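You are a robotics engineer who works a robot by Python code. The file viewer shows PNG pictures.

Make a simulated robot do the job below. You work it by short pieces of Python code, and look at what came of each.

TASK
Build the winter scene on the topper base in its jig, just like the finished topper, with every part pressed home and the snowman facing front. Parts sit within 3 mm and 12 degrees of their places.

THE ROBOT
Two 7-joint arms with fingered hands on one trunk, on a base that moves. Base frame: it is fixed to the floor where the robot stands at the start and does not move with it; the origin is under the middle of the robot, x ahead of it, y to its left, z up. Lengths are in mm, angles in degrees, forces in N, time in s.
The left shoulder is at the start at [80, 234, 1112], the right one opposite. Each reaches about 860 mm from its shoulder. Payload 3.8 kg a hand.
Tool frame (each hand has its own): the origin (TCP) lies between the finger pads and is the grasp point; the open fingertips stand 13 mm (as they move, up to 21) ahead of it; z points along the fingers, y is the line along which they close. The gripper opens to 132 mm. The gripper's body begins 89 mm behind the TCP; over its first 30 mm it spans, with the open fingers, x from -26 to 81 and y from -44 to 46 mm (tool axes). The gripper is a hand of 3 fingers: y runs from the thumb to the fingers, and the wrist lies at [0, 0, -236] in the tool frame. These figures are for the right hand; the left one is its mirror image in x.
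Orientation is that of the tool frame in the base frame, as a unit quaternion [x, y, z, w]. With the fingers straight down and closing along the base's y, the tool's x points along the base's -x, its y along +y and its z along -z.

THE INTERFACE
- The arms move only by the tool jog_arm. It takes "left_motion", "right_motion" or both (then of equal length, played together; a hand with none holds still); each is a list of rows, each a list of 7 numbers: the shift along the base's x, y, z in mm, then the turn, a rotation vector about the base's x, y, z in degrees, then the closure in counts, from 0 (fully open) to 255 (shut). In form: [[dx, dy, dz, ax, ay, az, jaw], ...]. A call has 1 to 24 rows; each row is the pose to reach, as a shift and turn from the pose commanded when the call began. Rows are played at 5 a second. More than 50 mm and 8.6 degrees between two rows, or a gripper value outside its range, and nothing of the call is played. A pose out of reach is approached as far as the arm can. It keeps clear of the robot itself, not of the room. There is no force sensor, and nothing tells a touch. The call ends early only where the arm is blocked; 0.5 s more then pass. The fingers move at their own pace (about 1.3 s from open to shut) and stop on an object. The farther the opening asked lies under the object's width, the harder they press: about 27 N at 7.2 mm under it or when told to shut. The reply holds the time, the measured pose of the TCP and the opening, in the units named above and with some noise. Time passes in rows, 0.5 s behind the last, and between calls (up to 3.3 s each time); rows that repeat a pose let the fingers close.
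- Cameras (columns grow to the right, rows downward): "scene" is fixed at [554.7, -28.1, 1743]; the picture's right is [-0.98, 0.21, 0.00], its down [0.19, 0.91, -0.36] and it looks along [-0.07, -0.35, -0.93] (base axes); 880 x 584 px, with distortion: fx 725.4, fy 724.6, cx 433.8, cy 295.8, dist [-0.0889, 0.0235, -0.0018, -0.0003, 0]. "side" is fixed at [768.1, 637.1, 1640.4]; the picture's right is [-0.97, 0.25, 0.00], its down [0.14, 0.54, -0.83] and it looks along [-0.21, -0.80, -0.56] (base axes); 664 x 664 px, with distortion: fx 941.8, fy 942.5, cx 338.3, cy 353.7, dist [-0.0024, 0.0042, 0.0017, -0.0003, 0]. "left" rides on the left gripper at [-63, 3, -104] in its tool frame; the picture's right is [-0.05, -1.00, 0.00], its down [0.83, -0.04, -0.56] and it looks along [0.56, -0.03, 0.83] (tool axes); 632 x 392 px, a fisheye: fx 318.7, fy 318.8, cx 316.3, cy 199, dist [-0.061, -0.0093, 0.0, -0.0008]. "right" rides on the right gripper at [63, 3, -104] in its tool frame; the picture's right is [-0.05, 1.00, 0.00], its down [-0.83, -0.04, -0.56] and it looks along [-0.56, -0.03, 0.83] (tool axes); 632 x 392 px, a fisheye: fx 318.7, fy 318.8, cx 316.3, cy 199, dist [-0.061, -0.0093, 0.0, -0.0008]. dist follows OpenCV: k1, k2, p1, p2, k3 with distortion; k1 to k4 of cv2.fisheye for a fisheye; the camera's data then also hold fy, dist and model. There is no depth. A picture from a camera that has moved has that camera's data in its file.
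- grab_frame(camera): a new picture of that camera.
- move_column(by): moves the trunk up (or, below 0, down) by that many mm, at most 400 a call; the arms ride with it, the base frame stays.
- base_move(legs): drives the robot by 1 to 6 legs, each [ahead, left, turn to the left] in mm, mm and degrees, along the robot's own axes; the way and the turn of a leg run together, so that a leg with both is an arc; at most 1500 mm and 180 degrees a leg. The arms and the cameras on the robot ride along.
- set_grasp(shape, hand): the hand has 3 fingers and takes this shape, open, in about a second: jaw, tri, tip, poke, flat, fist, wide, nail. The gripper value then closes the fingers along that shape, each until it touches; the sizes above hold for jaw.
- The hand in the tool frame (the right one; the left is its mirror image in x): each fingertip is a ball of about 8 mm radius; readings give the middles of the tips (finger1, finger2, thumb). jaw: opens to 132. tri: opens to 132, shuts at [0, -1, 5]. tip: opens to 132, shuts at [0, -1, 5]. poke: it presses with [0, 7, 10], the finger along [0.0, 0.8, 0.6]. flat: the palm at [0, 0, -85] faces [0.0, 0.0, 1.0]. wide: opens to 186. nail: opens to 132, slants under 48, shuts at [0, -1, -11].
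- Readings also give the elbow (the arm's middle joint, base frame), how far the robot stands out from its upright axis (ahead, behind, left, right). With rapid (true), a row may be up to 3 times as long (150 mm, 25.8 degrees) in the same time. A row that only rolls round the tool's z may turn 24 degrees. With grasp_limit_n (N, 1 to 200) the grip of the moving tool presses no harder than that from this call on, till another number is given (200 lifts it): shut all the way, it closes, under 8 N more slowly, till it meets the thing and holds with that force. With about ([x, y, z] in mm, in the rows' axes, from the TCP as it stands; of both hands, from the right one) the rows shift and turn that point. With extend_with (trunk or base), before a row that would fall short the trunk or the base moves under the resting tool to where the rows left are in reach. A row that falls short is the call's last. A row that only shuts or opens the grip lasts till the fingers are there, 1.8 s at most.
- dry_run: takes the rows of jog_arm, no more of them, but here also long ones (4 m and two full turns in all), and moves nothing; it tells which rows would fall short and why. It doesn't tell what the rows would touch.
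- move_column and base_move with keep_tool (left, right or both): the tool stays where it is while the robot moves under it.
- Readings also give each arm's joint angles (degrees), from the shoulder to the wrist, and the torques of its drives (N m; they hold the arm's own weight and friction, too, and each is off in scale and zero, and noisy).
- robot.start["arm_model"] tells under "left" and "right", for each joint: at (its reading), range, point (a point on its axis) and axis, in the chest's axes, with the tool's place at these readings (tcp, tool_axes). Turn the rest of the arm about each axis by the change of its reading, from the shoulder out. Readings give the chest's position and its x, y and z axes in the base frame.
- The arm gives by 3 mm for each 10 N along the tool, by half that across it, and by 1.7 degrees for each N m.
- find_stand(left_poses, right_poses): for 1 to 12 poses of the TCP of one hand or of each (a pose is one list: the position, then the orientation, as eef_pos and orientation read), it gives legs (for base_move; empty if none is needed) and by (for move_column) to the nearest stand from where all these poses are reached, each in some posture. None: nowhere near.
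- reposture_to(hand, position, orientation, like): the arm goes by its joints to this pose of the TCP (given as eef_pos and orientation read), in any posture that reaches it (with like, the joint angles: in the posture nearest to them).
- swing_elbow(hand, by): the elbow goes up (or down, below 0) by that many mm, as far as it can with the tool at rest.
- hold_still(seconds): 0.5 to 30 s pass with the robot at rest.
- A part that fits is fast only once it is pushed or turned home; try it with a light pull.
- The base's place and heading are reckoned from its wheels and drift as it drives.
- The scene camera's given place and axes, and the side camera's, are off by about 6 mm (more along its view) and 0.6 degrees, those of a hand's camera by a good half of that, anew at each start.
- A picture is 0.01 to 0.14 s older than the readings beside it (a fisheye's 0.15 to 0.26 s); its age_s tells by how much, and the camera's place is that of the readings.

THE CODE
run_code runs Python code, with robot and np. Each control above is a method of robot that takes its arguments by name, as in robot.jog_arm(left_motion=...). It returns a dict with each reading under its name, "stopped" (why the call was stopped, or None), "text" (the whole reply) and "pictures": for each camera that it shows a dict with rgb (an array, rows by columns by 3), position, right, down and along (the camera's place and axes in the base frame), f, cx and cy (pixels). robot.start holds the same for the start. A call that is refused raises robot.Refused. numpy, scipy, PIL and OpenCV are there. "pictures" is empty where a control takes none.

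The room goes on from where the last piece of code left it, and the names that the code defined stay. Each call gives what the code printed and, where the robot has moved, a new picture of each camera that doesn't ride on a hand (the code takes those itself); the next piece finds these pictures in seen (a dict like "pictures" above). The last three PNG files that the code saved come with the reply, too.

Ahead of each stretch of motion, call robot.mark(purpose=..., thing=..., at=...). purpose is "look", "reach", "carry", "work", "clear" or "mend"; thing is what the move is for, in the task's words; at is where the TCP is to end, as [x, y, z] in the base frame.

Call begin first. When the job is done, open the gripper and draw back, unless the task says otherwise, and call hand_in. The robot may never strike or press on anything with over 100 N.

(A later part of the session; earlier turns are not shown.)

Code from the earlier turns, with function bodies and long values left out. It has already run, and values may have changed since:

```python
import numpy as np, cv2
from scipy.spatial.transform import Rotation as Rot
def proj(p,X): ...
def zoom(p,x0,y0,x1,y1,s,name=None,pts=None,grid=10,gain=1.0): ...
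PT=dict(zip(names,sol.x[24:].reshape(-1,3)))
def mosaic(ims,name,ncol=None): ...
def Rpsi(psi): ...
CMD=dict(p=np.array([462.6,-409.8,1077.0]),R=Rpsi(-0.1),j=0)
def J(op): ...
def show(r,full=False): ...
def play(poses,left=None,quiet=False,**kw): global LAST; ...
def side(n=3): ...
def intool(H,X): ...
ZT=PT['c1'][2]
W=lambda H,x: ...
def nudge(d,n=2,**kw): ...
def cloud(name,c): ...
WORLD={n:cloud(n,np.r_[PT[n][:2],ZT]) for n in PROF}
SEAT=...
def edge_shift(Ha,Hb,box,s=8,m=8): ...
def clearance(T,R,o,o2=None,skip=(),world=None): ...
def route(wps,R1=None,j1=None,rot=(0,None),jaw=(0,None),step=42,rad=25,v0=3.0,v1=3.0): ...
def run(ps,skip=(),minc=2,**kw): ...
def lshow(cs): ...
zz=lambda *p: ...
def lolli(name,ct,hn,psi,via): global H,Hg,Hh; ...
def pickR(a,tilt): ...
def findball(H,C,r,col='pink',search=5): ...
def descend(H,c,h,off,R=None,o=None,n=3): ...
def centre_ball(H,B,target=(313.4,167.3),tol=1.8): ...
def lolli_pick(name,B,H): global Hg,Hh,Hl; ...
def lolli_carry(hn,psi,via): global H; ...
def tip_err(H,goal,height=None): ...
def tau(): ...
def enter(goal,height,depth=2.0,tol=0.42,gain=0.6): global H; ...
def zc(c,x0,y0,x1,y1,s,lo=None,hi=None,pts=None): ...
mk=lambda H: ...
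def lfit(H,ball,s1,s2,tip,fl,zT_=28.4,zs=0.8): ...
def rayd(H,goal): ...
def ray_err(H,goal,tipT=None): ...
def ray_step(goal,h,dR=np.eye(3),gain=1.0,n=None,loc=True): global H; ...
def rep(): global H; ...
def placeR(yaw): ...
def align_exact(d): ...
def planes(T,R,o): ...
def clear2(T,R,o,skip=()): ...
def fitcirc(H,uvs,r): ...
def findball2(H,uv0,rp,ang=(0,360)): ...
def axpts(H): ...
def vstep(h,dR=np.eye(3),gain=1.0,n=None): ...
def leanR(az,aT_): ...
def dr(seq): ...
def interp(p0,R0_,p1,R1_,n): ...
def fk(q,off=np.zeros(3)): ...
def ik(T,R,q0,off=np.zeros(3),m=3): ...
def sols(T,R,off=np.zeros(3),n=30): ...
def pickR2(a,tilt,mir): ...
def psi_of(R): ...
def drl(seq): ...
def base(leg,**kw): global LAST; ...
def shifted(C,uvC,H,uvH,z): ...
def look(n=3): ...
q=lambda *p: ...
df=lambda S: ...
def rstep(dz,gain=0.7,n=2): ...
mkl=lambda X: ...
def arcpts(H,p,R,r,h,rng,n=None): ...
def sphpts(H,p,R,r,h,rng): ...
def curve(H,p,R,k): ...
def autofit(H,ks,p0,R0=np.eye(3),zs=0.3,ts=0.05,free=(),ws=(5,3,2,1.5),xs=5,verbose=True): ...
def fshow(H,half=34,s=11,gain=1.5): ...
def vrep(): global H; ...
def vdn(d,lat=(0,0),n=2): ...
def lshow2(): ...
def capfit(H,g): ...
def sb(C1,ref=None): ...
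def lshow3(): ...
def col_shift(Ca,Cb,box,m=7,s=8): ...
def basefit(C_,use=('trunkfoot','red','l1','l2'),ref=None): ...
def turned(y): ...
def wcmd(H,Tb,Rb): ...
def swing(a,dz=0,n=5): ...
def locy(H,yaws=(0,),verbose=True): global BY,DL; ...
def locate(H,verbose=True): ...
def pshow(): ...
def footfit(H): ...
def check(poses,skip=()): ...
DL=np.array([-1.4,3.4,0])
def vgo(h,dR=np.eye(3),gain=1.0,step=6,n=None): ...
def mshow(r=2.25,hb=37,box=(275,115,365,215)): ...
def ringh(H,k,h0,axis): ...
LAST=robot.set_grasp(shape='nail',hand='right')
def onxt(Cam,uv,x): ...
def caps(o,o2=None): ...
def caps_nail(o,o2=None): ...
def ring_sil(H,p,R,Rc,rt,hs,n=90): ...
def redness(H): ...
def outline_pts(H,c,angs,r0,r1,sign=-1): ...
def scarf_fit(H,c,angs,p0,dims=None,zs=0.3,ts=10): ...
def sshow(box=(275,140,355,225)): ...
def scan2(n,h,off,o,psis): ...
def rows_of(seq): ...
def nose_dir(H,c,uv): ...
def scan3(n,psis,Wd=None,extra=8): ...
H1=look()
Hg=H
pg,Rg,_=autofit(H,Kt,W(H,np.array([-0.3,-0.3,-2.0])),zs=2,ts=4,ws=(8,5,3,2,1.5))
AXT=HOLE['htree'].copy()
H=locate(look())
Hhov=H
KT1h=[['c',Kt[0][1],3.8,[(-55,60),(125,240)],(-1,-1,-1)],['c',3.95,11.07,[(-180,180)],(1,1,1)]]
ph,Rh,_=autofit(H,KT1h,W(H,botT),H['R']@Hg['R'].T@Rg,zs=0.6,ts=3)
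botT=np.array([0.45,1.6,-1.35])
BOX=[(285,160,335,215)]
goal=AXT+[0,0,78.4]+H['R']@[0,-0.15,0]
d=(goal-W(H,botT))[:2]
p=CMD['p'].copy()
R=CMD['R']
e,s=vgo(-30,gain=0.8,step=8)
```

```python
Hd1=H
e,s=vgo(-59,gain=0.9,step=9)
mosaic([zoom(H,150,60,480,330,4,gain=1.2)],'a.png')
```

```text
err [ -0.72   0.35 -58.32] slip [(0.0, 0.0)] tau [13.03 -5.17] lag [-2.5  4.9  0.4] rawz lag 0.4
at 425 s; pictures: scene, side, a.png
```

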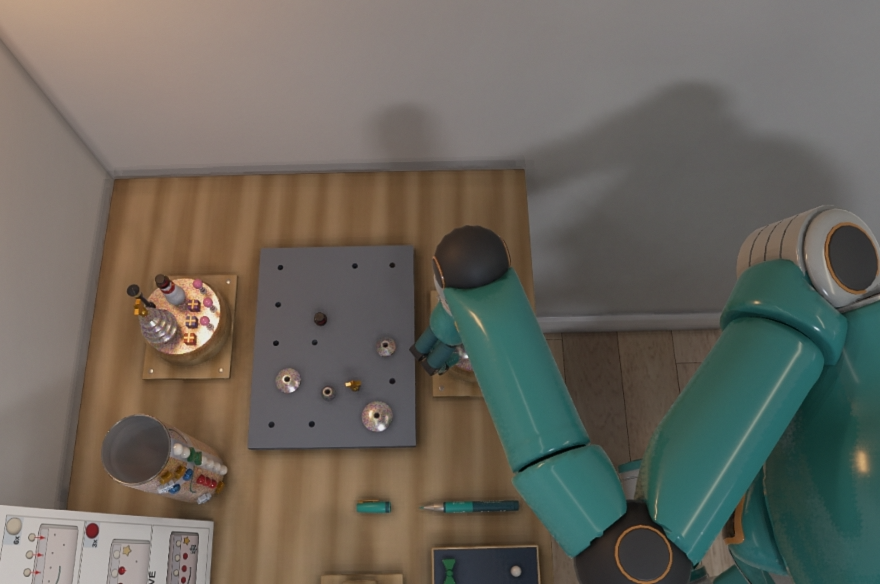

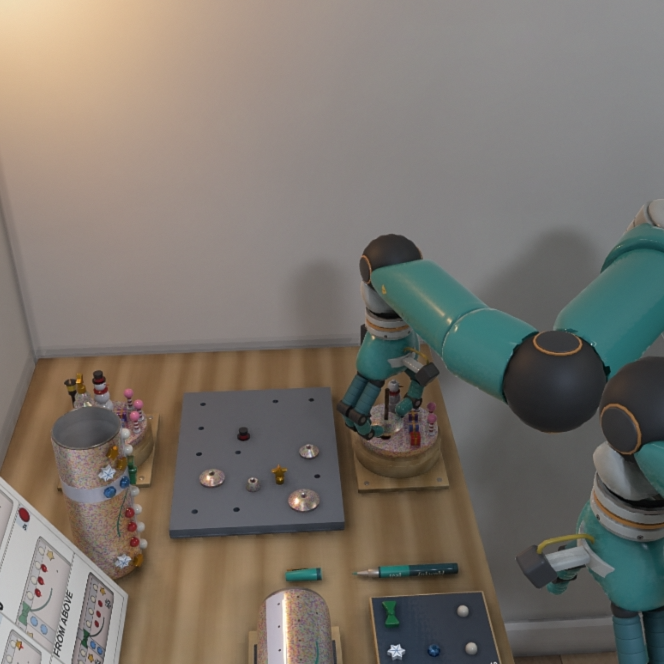

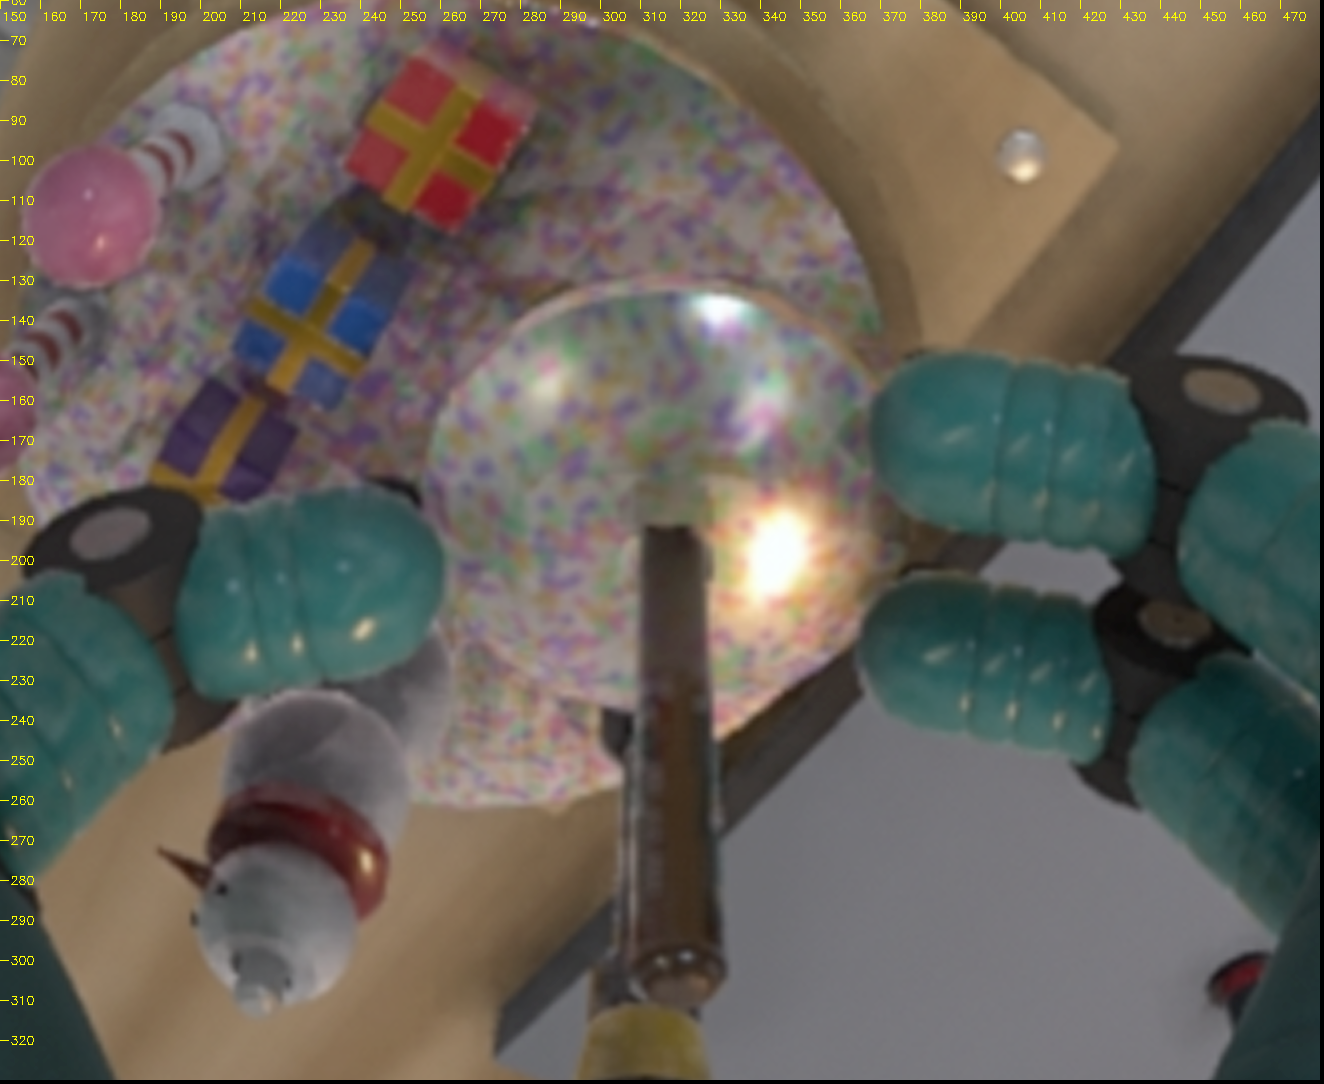

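```python
Hd2=H
robot.mark(purpose="work",thing="largest tree tier",at=(CMD['p']-[0,0,6]).round(1).tolist())
nudge([0.5,-0.25,-7],3,quiet=True);e,s=vrep();print('bottom',78.4+e[2])
def tierh(H,K):
    p,R,_=autofit(H,K[:1],W(H,botT),zs=1.0,ts=2,ws=(3,2,1.5),verbose=False);print('rim fit: bottom',(p-AXT).round(2),'axis',R[:,2].round(3));return p
tierh(H,KT1h)
mosaic(fshow(H,75,6,1.1),'a.png')
```

```text
err [ -0.15  -0.39 -62.28] slip [(0.875, 0.0)] tau [11.02 -3.88] lag [-2.4  4.4  3.4] rawz lag 3.4
bottom 16.120883857326618
rim fit: bottom [-0.53  0.3  16.75] axis [-0.038  0.047  0.998]
at 426 s; pictures: scene, side, a.png
```

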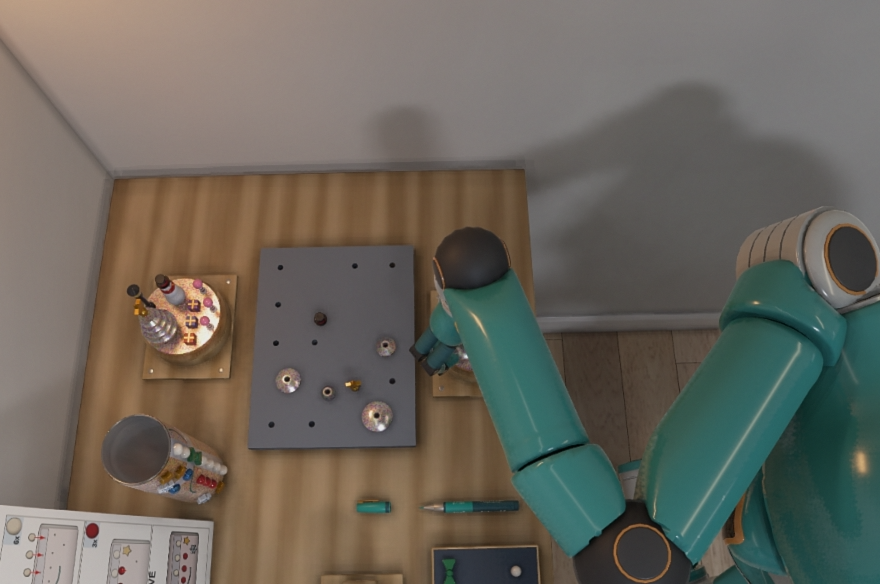

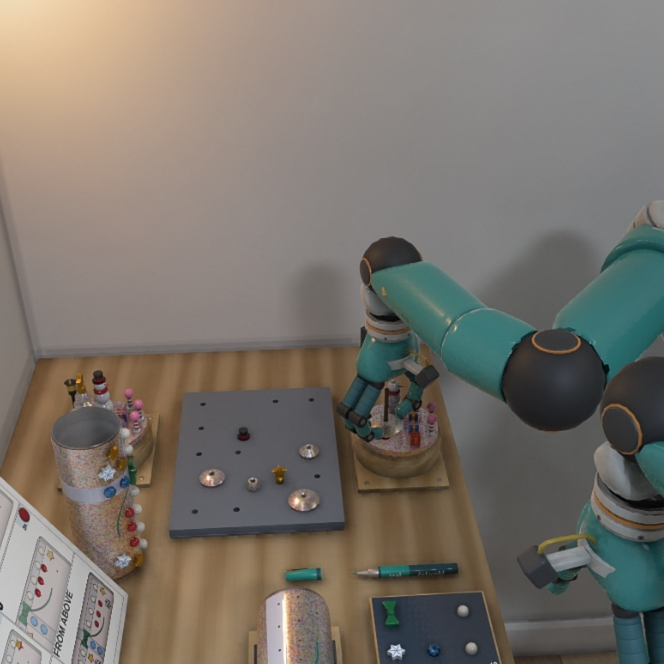

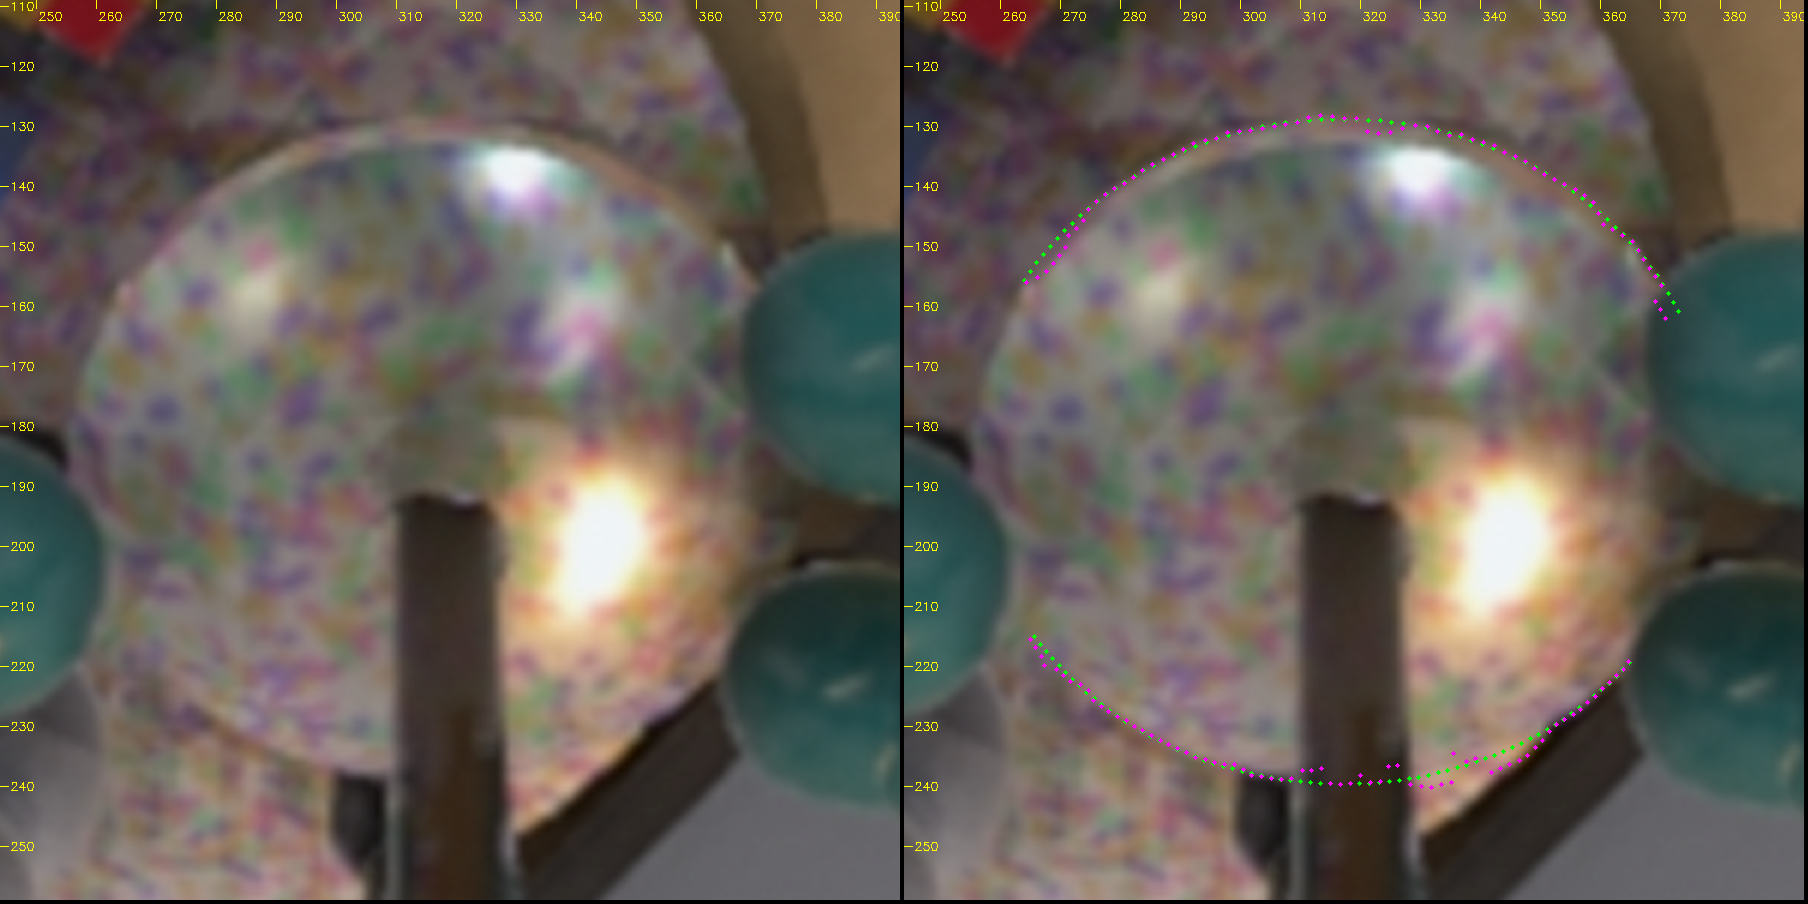

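```python
e,s=vdn(1.5,n=1);print('bottom',78.4+e[2])
nudge([0,0,7],2,quiet=True);e,s=vrep();print('bottom',78.4+e[2]);C_=side();basefit(C_)
mosaic([zoom(H,240,110,390,260,6,gain=1.1)],'a.png')
```

```text
err [ 1.000e-02 -4.000e-01 -6.299e+01] slip [(0.0, 0.875)] tau [ 9.88 -2.98] lag [-2.2  4.4  4.2] rawz lag 4.7
bottom 15.414495921856343
err [  0.19  -0.28 -62.07] slip [(-0.125, -0.125)] tau [13.65 -5.74] lag [-2.1  4.5 -1.9] rawz lag -0.0
bottom 16.33078264024428
dx,dy,yaw vs Sbg [ 2.96  2.77 -4.6 ] {'foot': [-1.56, -4.46], 'trunkfoot': [1.89, -0.92], 'red': [2.02, -2.45], 'l1': [2.78, -0.13], 'l2': [-6.7, 3.93], 'snowtop': [-7.09, 5.34], 'trunktop': [1.85, -0.9]}
at 427 s; pictures: scene, side, a.png
```

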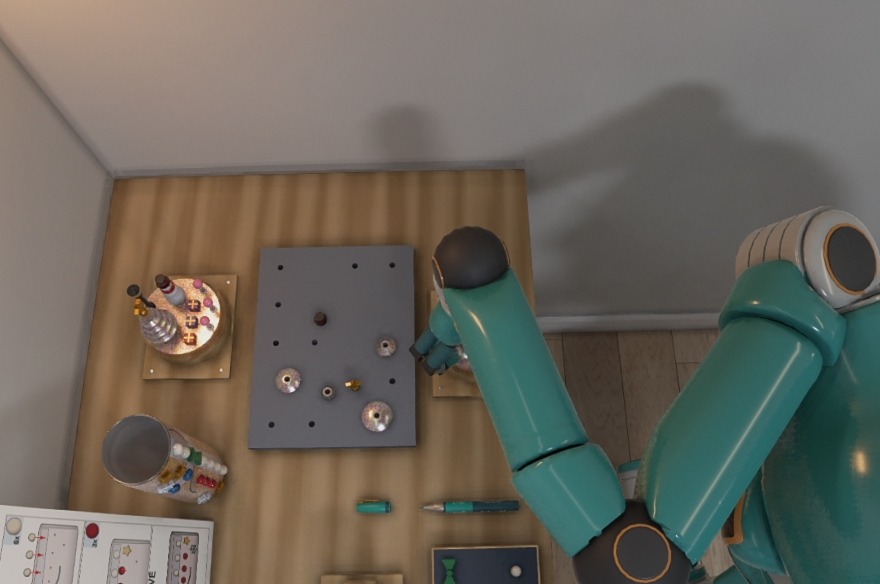

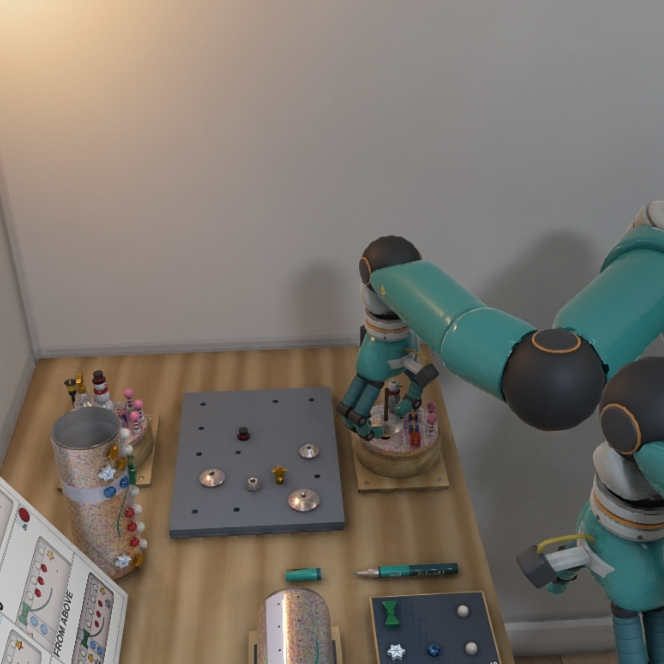

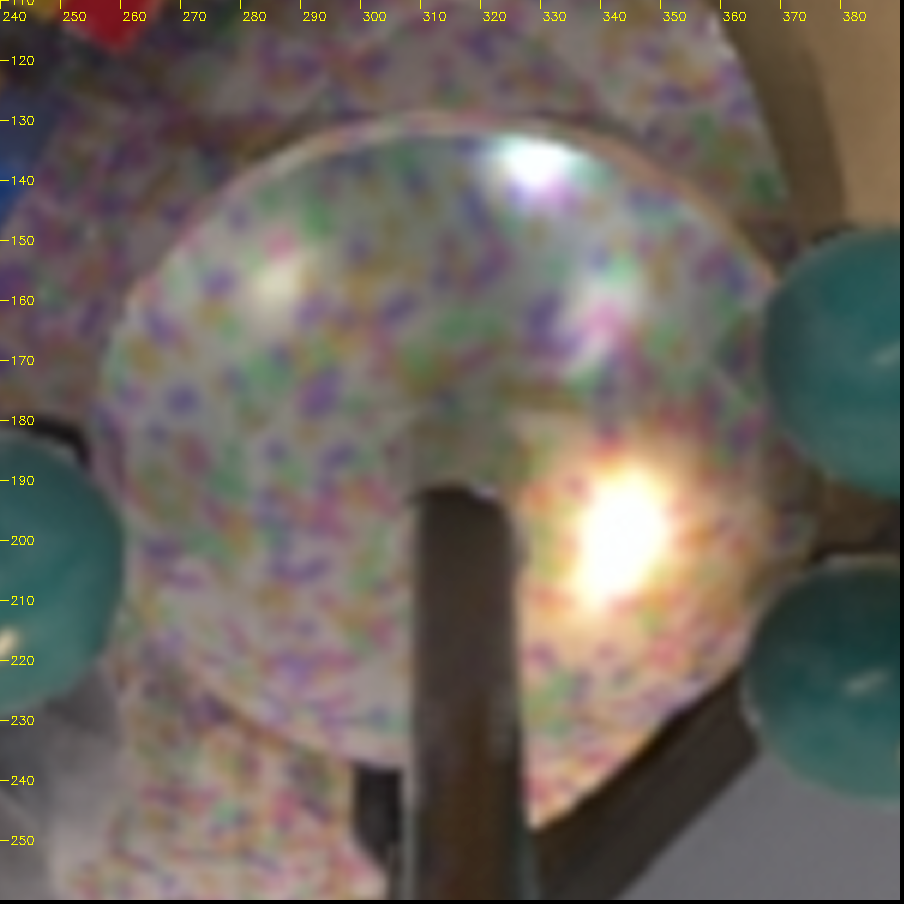

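```python
nudge([0,0,2.5],1,quiet=True);e,s=vrep();print('bottom',78.4+e[2])
```

```text
err [  0.57  -0.32 -58.97] slip [(-0.125, -0.875)] tau [13.99 -6.22] lag [-1.7  4.4 -1.3] rawz lag 0.2
bottom 19.4265935853322
at 428 s; pictures: scene, side
```

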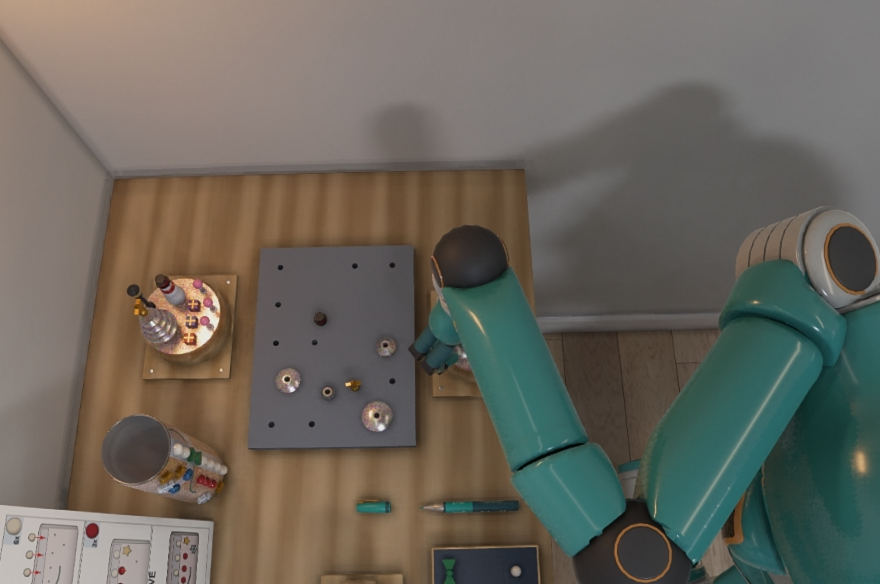

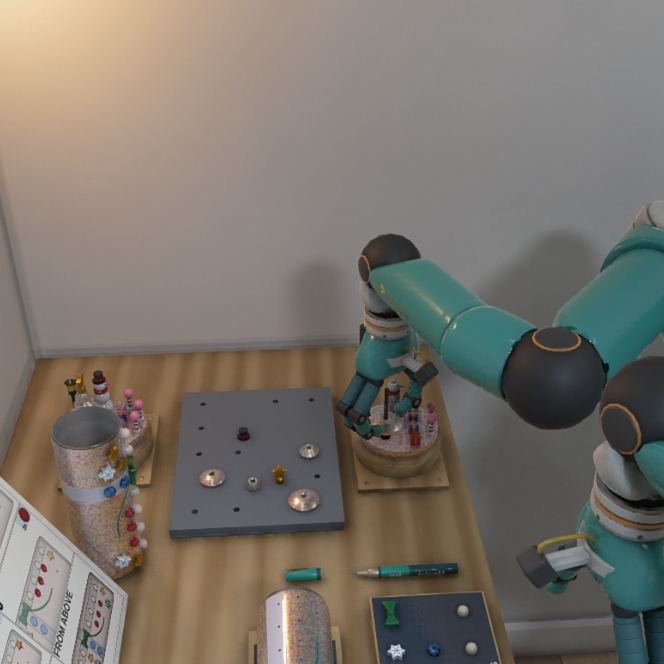

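```python
p=CMD['p']+[-0.2,0.1,-6.0];R=CMD['R']
play([(CMD['p']+[-0.2,0.1,-3],R,255),(p,R,255)],quiet=True)
robot.mark(purpose="clear",thing="largest tree tier",at=(p+[0,0,70]).round(1).tolist())
play([(p,R,J(47)),(p+[0,0,2],R,J(47)),(p+[0,0,7],R,J(47)),(p+[0,0,18],R,J(47))])
H=locate(look());Hd3=H
WORLD['T1']=cloud('T1',AXT+[0,0,16.2])
pp,Rr_,_=autofit(H,[['c',23.13,3.8,[(-180,180)]]],AXT+[0,0,16.2],zs=0.5,ts=0.5,ws=(2,1.5));print(pp-AXT)
mosaic(fshow(H,70,6,1.1),'a.png')
```

```text
t 430.3 stop None pos [466.9, -273.5, 880.9] err [ 3.  10.1  1.5] rot [0.1  0.35 0.07] open 47.7
   tips [[12.7, 31.4, -10.9], [-12.1, 30.5, -10.8], [0.1, -32.3, -11.9]] elbow [395.4, 10.4, 1134.6] q [131.5, -18.9, 114.2, 128.9, 88.5, 87.7, 70.9] tau [14.14, 3.91, -5.9, 0.8, 0.05, 0.11, -0.04]
locate [-0.69  0.07 -1.85  0.22  0.1   0.32] px 11923 ncc 0.8
base yaw -2.02
base [ 462.85 -277.5   865.23] axis [ 0.001 -0.002  1.   ] rms 0.82  tool [ 0.64  1.06 13.69]
[-0.35484314  0.23014665 17.1775365 ]
at 430 s; pictures: scene, side, a.png
```

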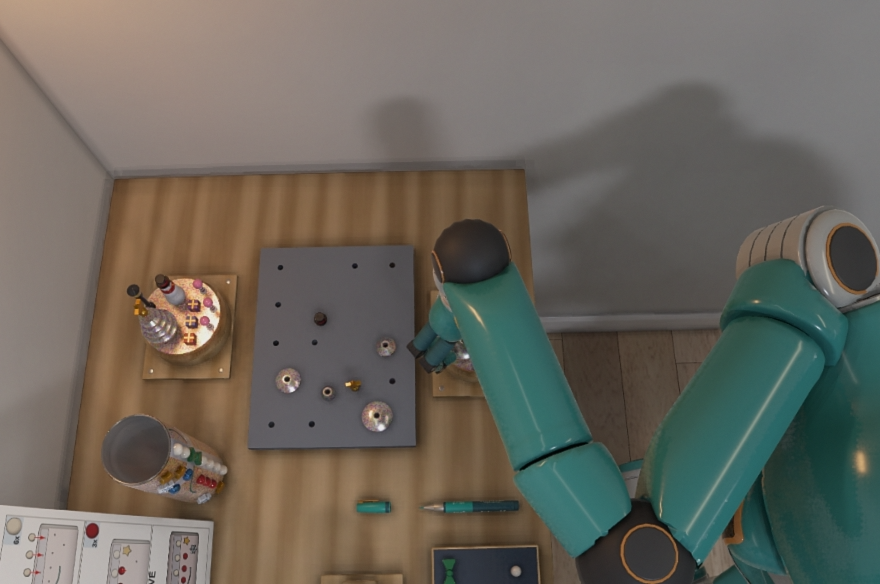

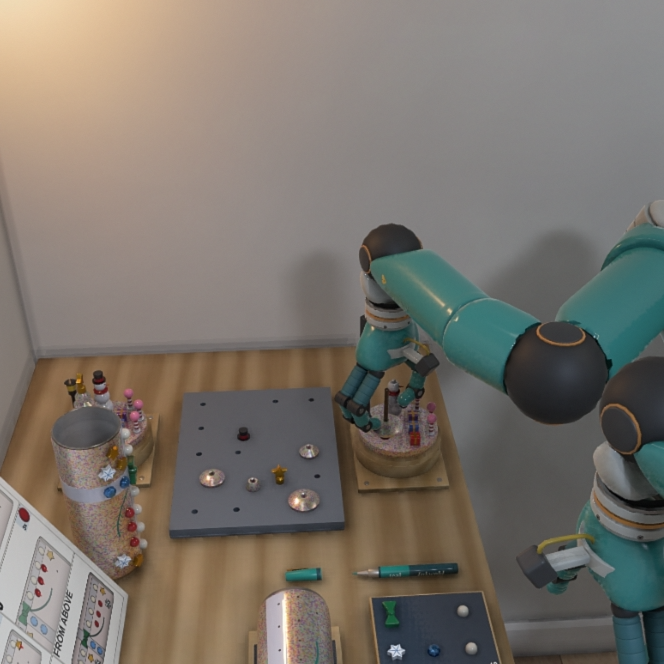

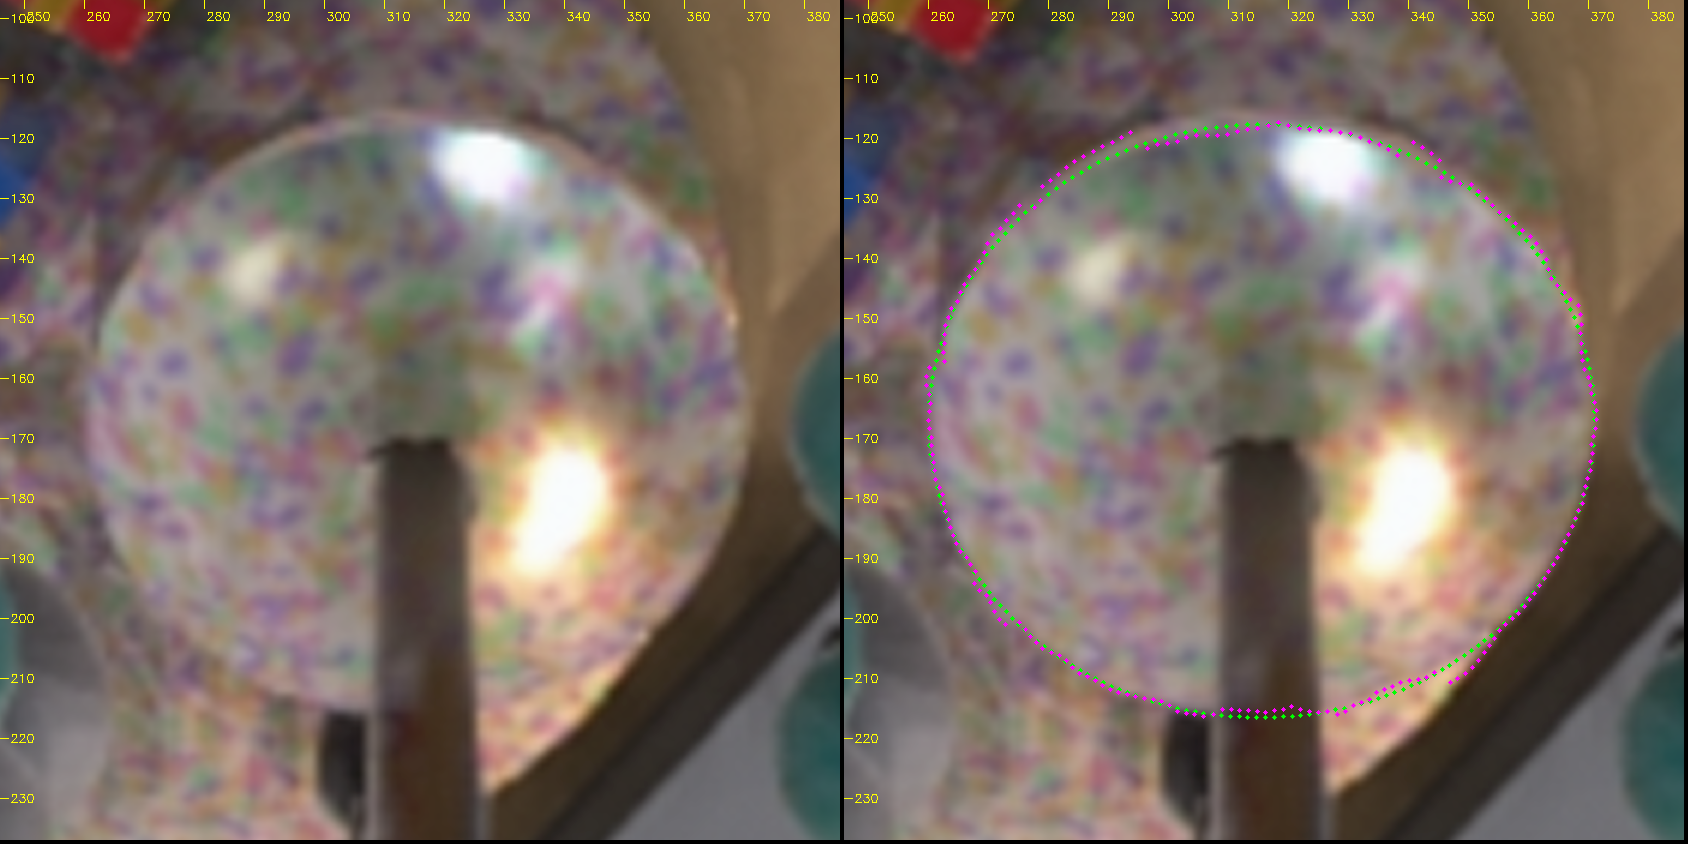

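```python
RT={'T1':23.13,'T2':19.85,'T3':16.5,'T4':13.25,'T5':9.8}
def treach(n,label,psi,o,off,ztop=950):
    global H
    R=Rpsi(psi);T=np.r_[PT[n][:2],ZT+22]-R@np.r_[off,0]
    robot.mark(purpose="reach",thing=label,at=(T-[0,0,23.5]).round(1).tolist())
    p=CMD['p'];up=ztop-p[2];mid=np.r_[p[:2]+(T-p)[:2]*0.55,ztop-5]
    ps=route([p+[0,0,up],mid,T+[0,0,25],T],R,J(o),rot=(up+10,25),jaw=(up+10,40),v0=8,rad=18)
    run(ps,skip=[k for k in RT if k!=n and WORLD[k][0,0]<520]);H=look()
    K=[['c',RT[n],3.8,[(-180,180)],(-1,-1,-1)],['c',3.9,11.1,[(-180,180)],(1,1,1)]]
    p0=np.r_[PT[n][:2],ZT]+[1.0,-1.0,0]
    p,_,K=autofit(H,K,p0,zs=0.02,free=((0,'r'),(1,'r'),(1,'h')),ws=(7,5,3,2,1.5))
    mosaic(fshow(H,int(RT[n]*2.3+8),7,1.1),'a.png');return p,K
pt,Kt=treach('T2','second tree tier',-70,41,[0,0.3])
```

```text
clear (8.3, 'scarf') rows 11
t 433.0 stop None pos [590.3, -210.0, 837.4] err [0.6 9.4 0.8] rot [ 0.04  0.25 -0.05] open 41.2
   tips [[12.3, 30.2, -9.8], [-12.2, 29.1, -9.8], [-0.1, -29.8, -11.5]] elbow [395.1, 14.9, 1101.0] q [125.7, -21.0, 114.9, 101.0, 92.4, 84.6, 105.9] tau [16.69, 3.64, -6.58, 1.52, 0.12, -0.06, -0.04]
base [ 589.12 -220.37  814.6 ] axis [0. 0. 1.] rms 0.43 [(np.float64(20.12), 3.8), (np.float64(4.08), np.float64(11.12))] tool [-0.38 -0.59 22.12]
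at 433 s; pictures: scene, side, a.png
```

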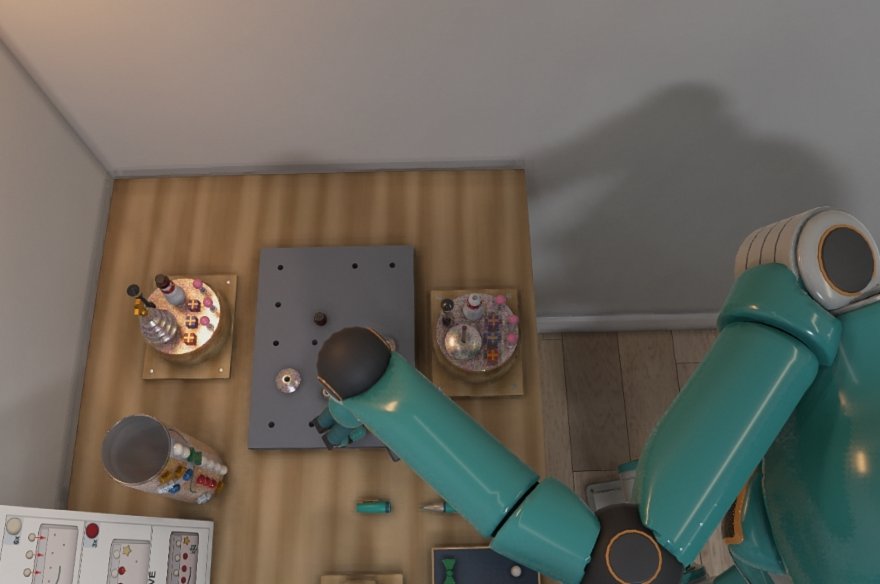

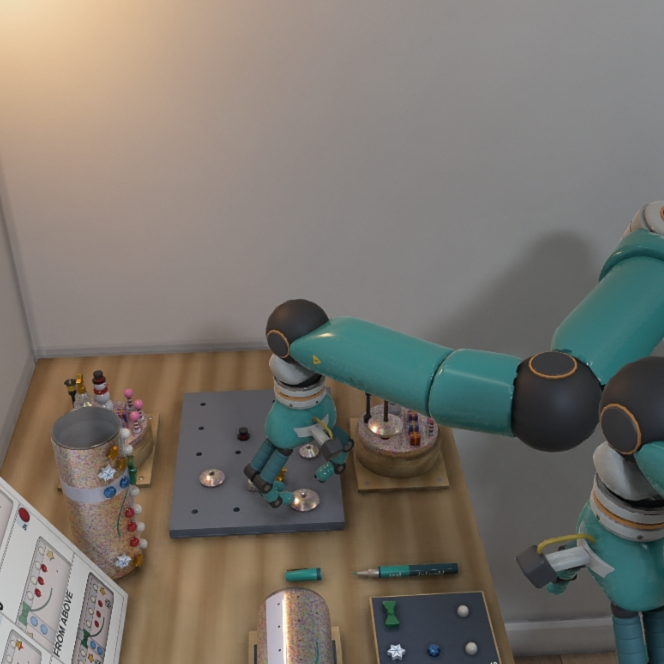

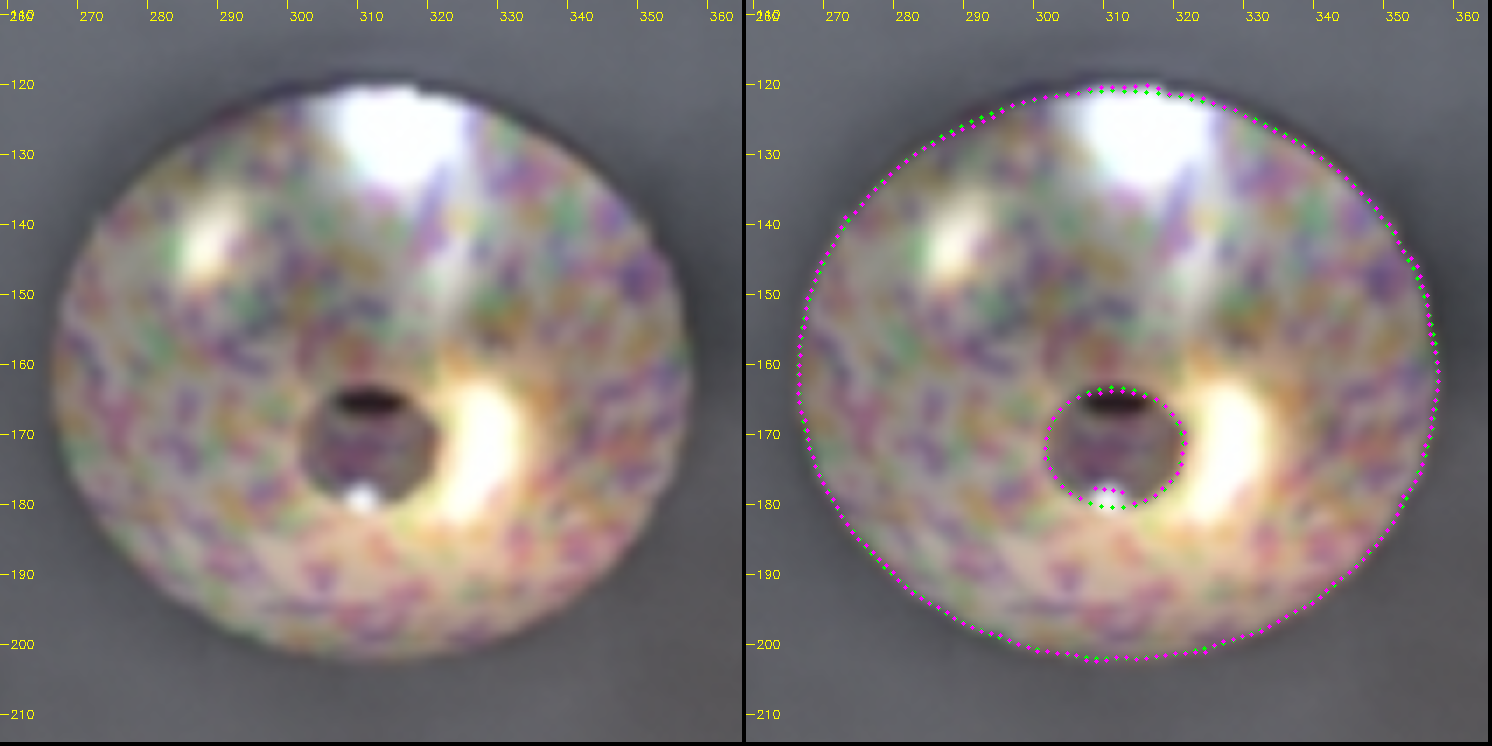

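```python
def tpick(n,label,off,h=-1.8):
    global H,Hg,pg,Rg,botT,H1
    robot.mark(purpose="reach",thing=label,at=[float(pt[0]),float(pt[1]),ZT+h])
    H=descend(H,pt,h,off,n=4);show(LAST)
    p1,_,_=autofit(H,Kt,pt,zs=0.5);t=intool(H,p1)[0];H1=H
    if np.hypot(*(t[:2]-off))>1.8: 
        mosaic(fshow(H,int(RT[n]*2.7+10),6,1.1),'a.png');raise RuntimeError('off centre')
    dz=float(np.clip(-1.0-t[2],-1.5,0));p=CMD['p']+[0,0,dz];R=CMD['R']
    play(([(p,R,CMD['j'])] if dz<-0.4 else [])+[(p,R,255),(p,R,255)],grasp_limit_n=5)
    robot.mark(purpose="carry",thing=label,at=(AXT+[0,0,SEAT[n][1]]).round(1).tolist())
    play([(p+[0,0,z],R,255) for z in(4,11,19)])
    H=look();Hg=H
    Kh=[['c',Kt[0][1],3.8,[(-55,50),(130,240)],(-1,-1,-1)],Kt[1]]
    pg,Rg,_=autofit(H,Kh,W(H,np.array([0.3,1.5,-1.5])),zs=2,ts=4,ws=(7,5,3,2,1.5))
    hw=int(RT[n]*2.7+10);mosaic(fshow(H,hw,min(10,int(470/hw)),1.1),'a.png');botT=intool(H,pg)[0];return Kh
Kh=tpick('T2','second tree tier',[0,0.8])
```

```text
t 434.5 stop None pos [589.0, -212.1, 813.1] err [0.5 8.1 0.3] rot [0.04 0.25 0.11] open 41.2
   tips [[12.3, 30.2, -9.8], [-12.3, 28.5, -10.8], [-0.1, -29.8, -11.5]] elbow [392.4, 11.7, 1091.2] q [123.5, -21.5, 115.7, 100.8, 94.6, 82.7, 105.6] tau [15.64, 4.16, -6.32, 1.45, 0.07, -0.08, -0.03]
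base [ 589.91 -220.71  813.34] axis [-0.  0.  1.] rms 0.53  tool [-0.05  1.36 -0.45]
t 436.1 stop None pos [589.0, -212.2, 812.9] err [0.5 8.  0.6] rot [ 0.04  0.25 -0.05] open 29.5
   tips [[12.1, 22.0, -10.1], [-11.7, 21.8, -10.7], [0.4, -26.4, -12.4]] elbow [392.4, 11.7, 1091.2] q [123.4, -21.5, 115.7, 100.7, 94.6, 82.7, 105.7] tau [15.32, 3.48, -5.62, 1.57, 0.03, 0.08, -0.11]
t 437.1 stop None pos [589.8, -210.8, 833.3] err [1.3 9.4 2. ] rot [0.04 0.25 0.11] open 28.9
   tips [[12.1, 22.0, -10.1], [-11.7, 21.8, -10.7], [0.4, -26.4, -12.4]] elbow [394.2, 11.9, 1100.4] q [125.0, -21.4, 114.6, 101.2, 93.1, 84.5, 105.7] tau [16.55, 4.3, -6.55, 1.71, 0.01, 0.05, -0.06]
base [ 587.91 -220.66  833.68] axis [-0.028  0.006  1.   ] rms 0.62  tool [-0.14 -0.84 -0.87]
at 437 s; pictures: scene, side, a.png
```

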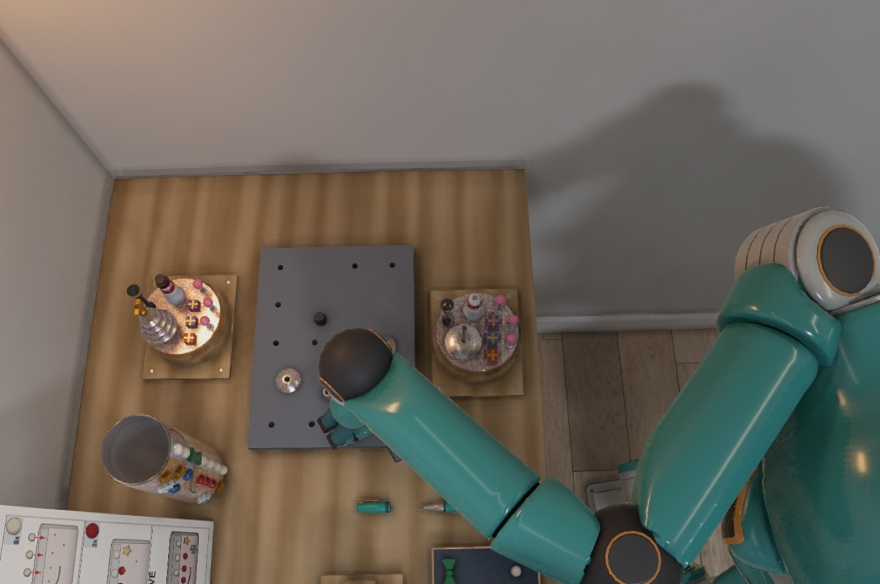

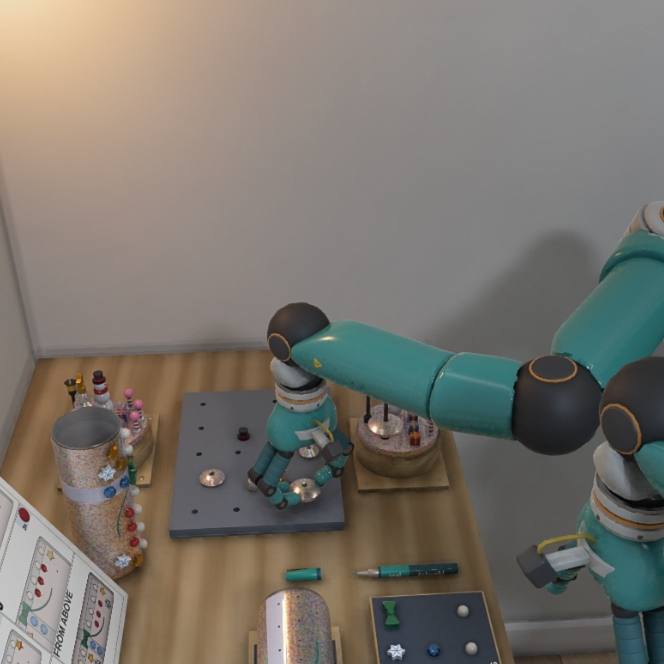

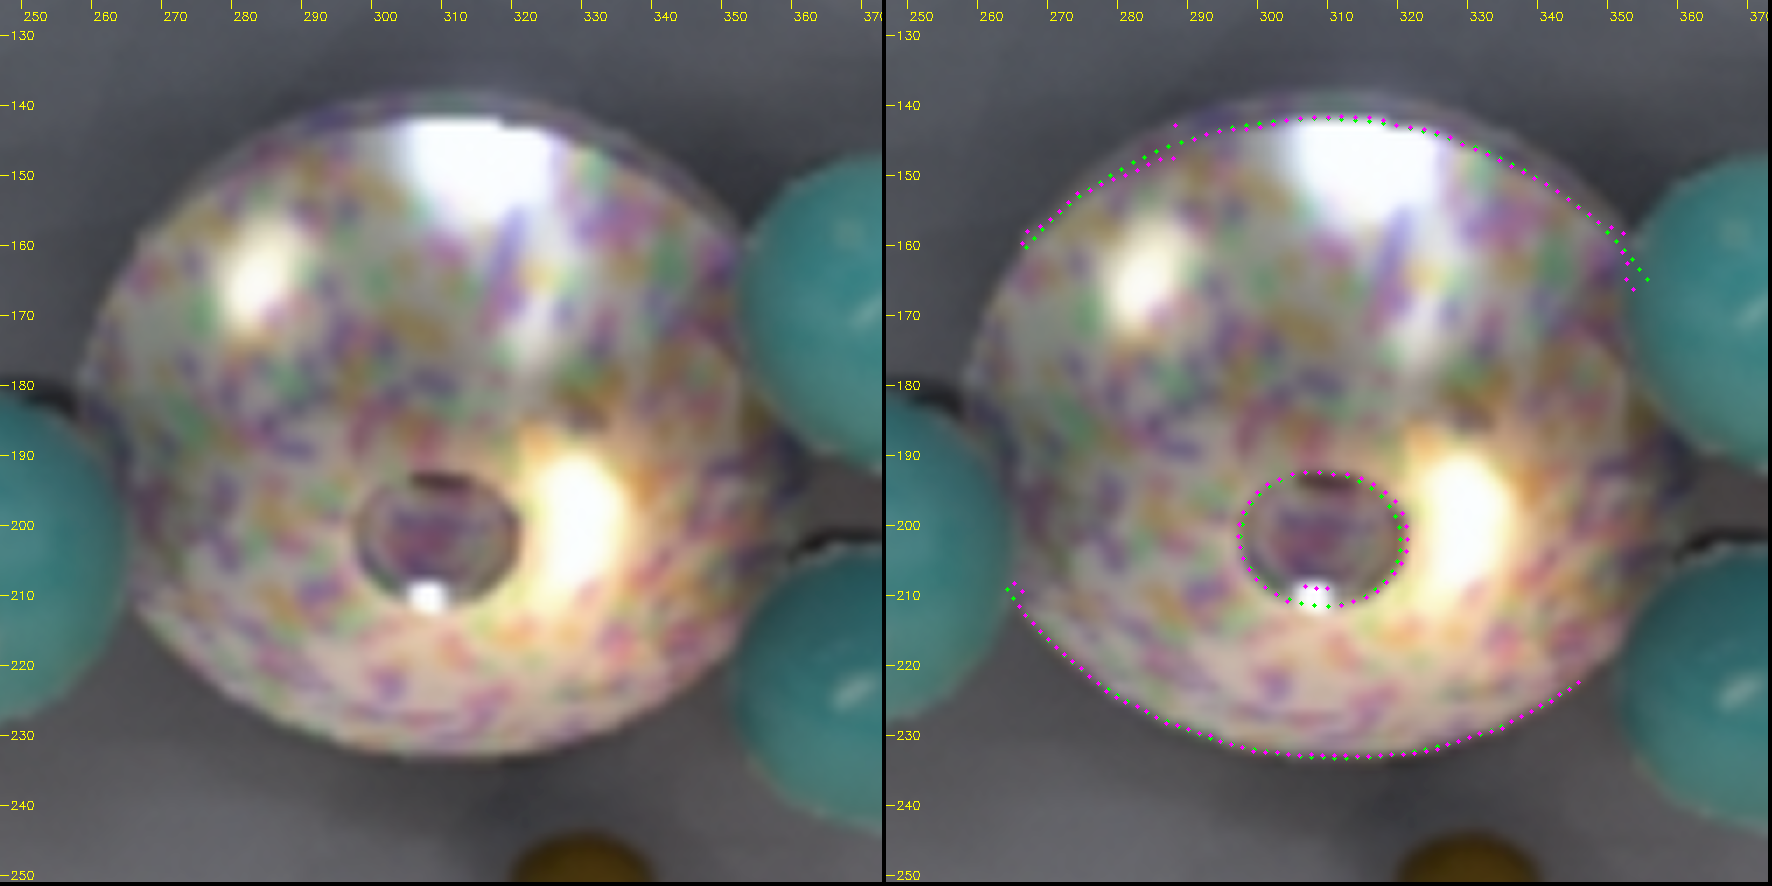

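```python
def tcarry(n,psi,hov=10):
    global H,Hhov,goal,BOX
    WORLD.pop(n,None);goal=AXT+[0,0,78.4];R=Rpsi(psi)
    ax=R@Hg['R'].T@Rg[:,2];Ra=align_exact(-ax);rv=Rot.from_matrix(Ra).as_rotvec()*0.7;R=Rot.from_rotvec(rv).as_matrix()@R
    T=goal-DL*[1,1,0]+[0,0,hov]-R@botT+[0.3,-0.6,0];p=CMD['p']
    d=(p-T)[:2];d/=np.linalg.norm(d)
    ps=route([p+[0,0,65],np.r_[T[:2]+d*60,T[2]+18],T+[0,0,13],T],R,rot=(30,40),v0=6,step=36,rad=30)
    run(ps,skip=('trunk',),quiet=True)
    H=locate(look());Hhov=H;r=RT[n]
    u,v=proj(H,W(H,botT+[0,0,-8]))[0];BOX=[(int(u-r*1.3),int(v-r*1.5),int(u+r*0.8),int(v+r*0.9))]
    print('slip since pick',edge_shift(Hg,H,BOX[0]),'err',(W(H,botT)-goal).round(2))
def tthread():
    d=(goal-W(H,botT));p=CMD['p'].copy();R=CMD['R'];z=d[2]
    play([(p+[d[0]*.8,d[1]*.8,max(z+1.5,-0.6)],R,255),(p+[d[0],d[1],z],R,255),(p+[d[0],d[1],z-3],R,255),(p+[d[0],d[1],z-6],R,255)],quiet=True)
    return vrep()
tcarry('T2',-71)
e,s=vgo(2.5)
sshow((270,150,350,230))
```

```text
clear (18.8, 'star') rows 11
locate [0.12 0.46 0.71 0.05 0.09 0.39] px 11957 ncc 0.78
base yaw -2.09
slip since pick (-1.875, 0.0, 0.75) err [-0.02  0.52 10.7 ]
err [-0.82  0.31  1.81] slip [(-0.125, 0.0)] tau [12.94 -5.7 ] lag [-2.6  4.9 -0.4] rawz lag -0.1
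at 441 s; pictures: scene, side, a.png
```

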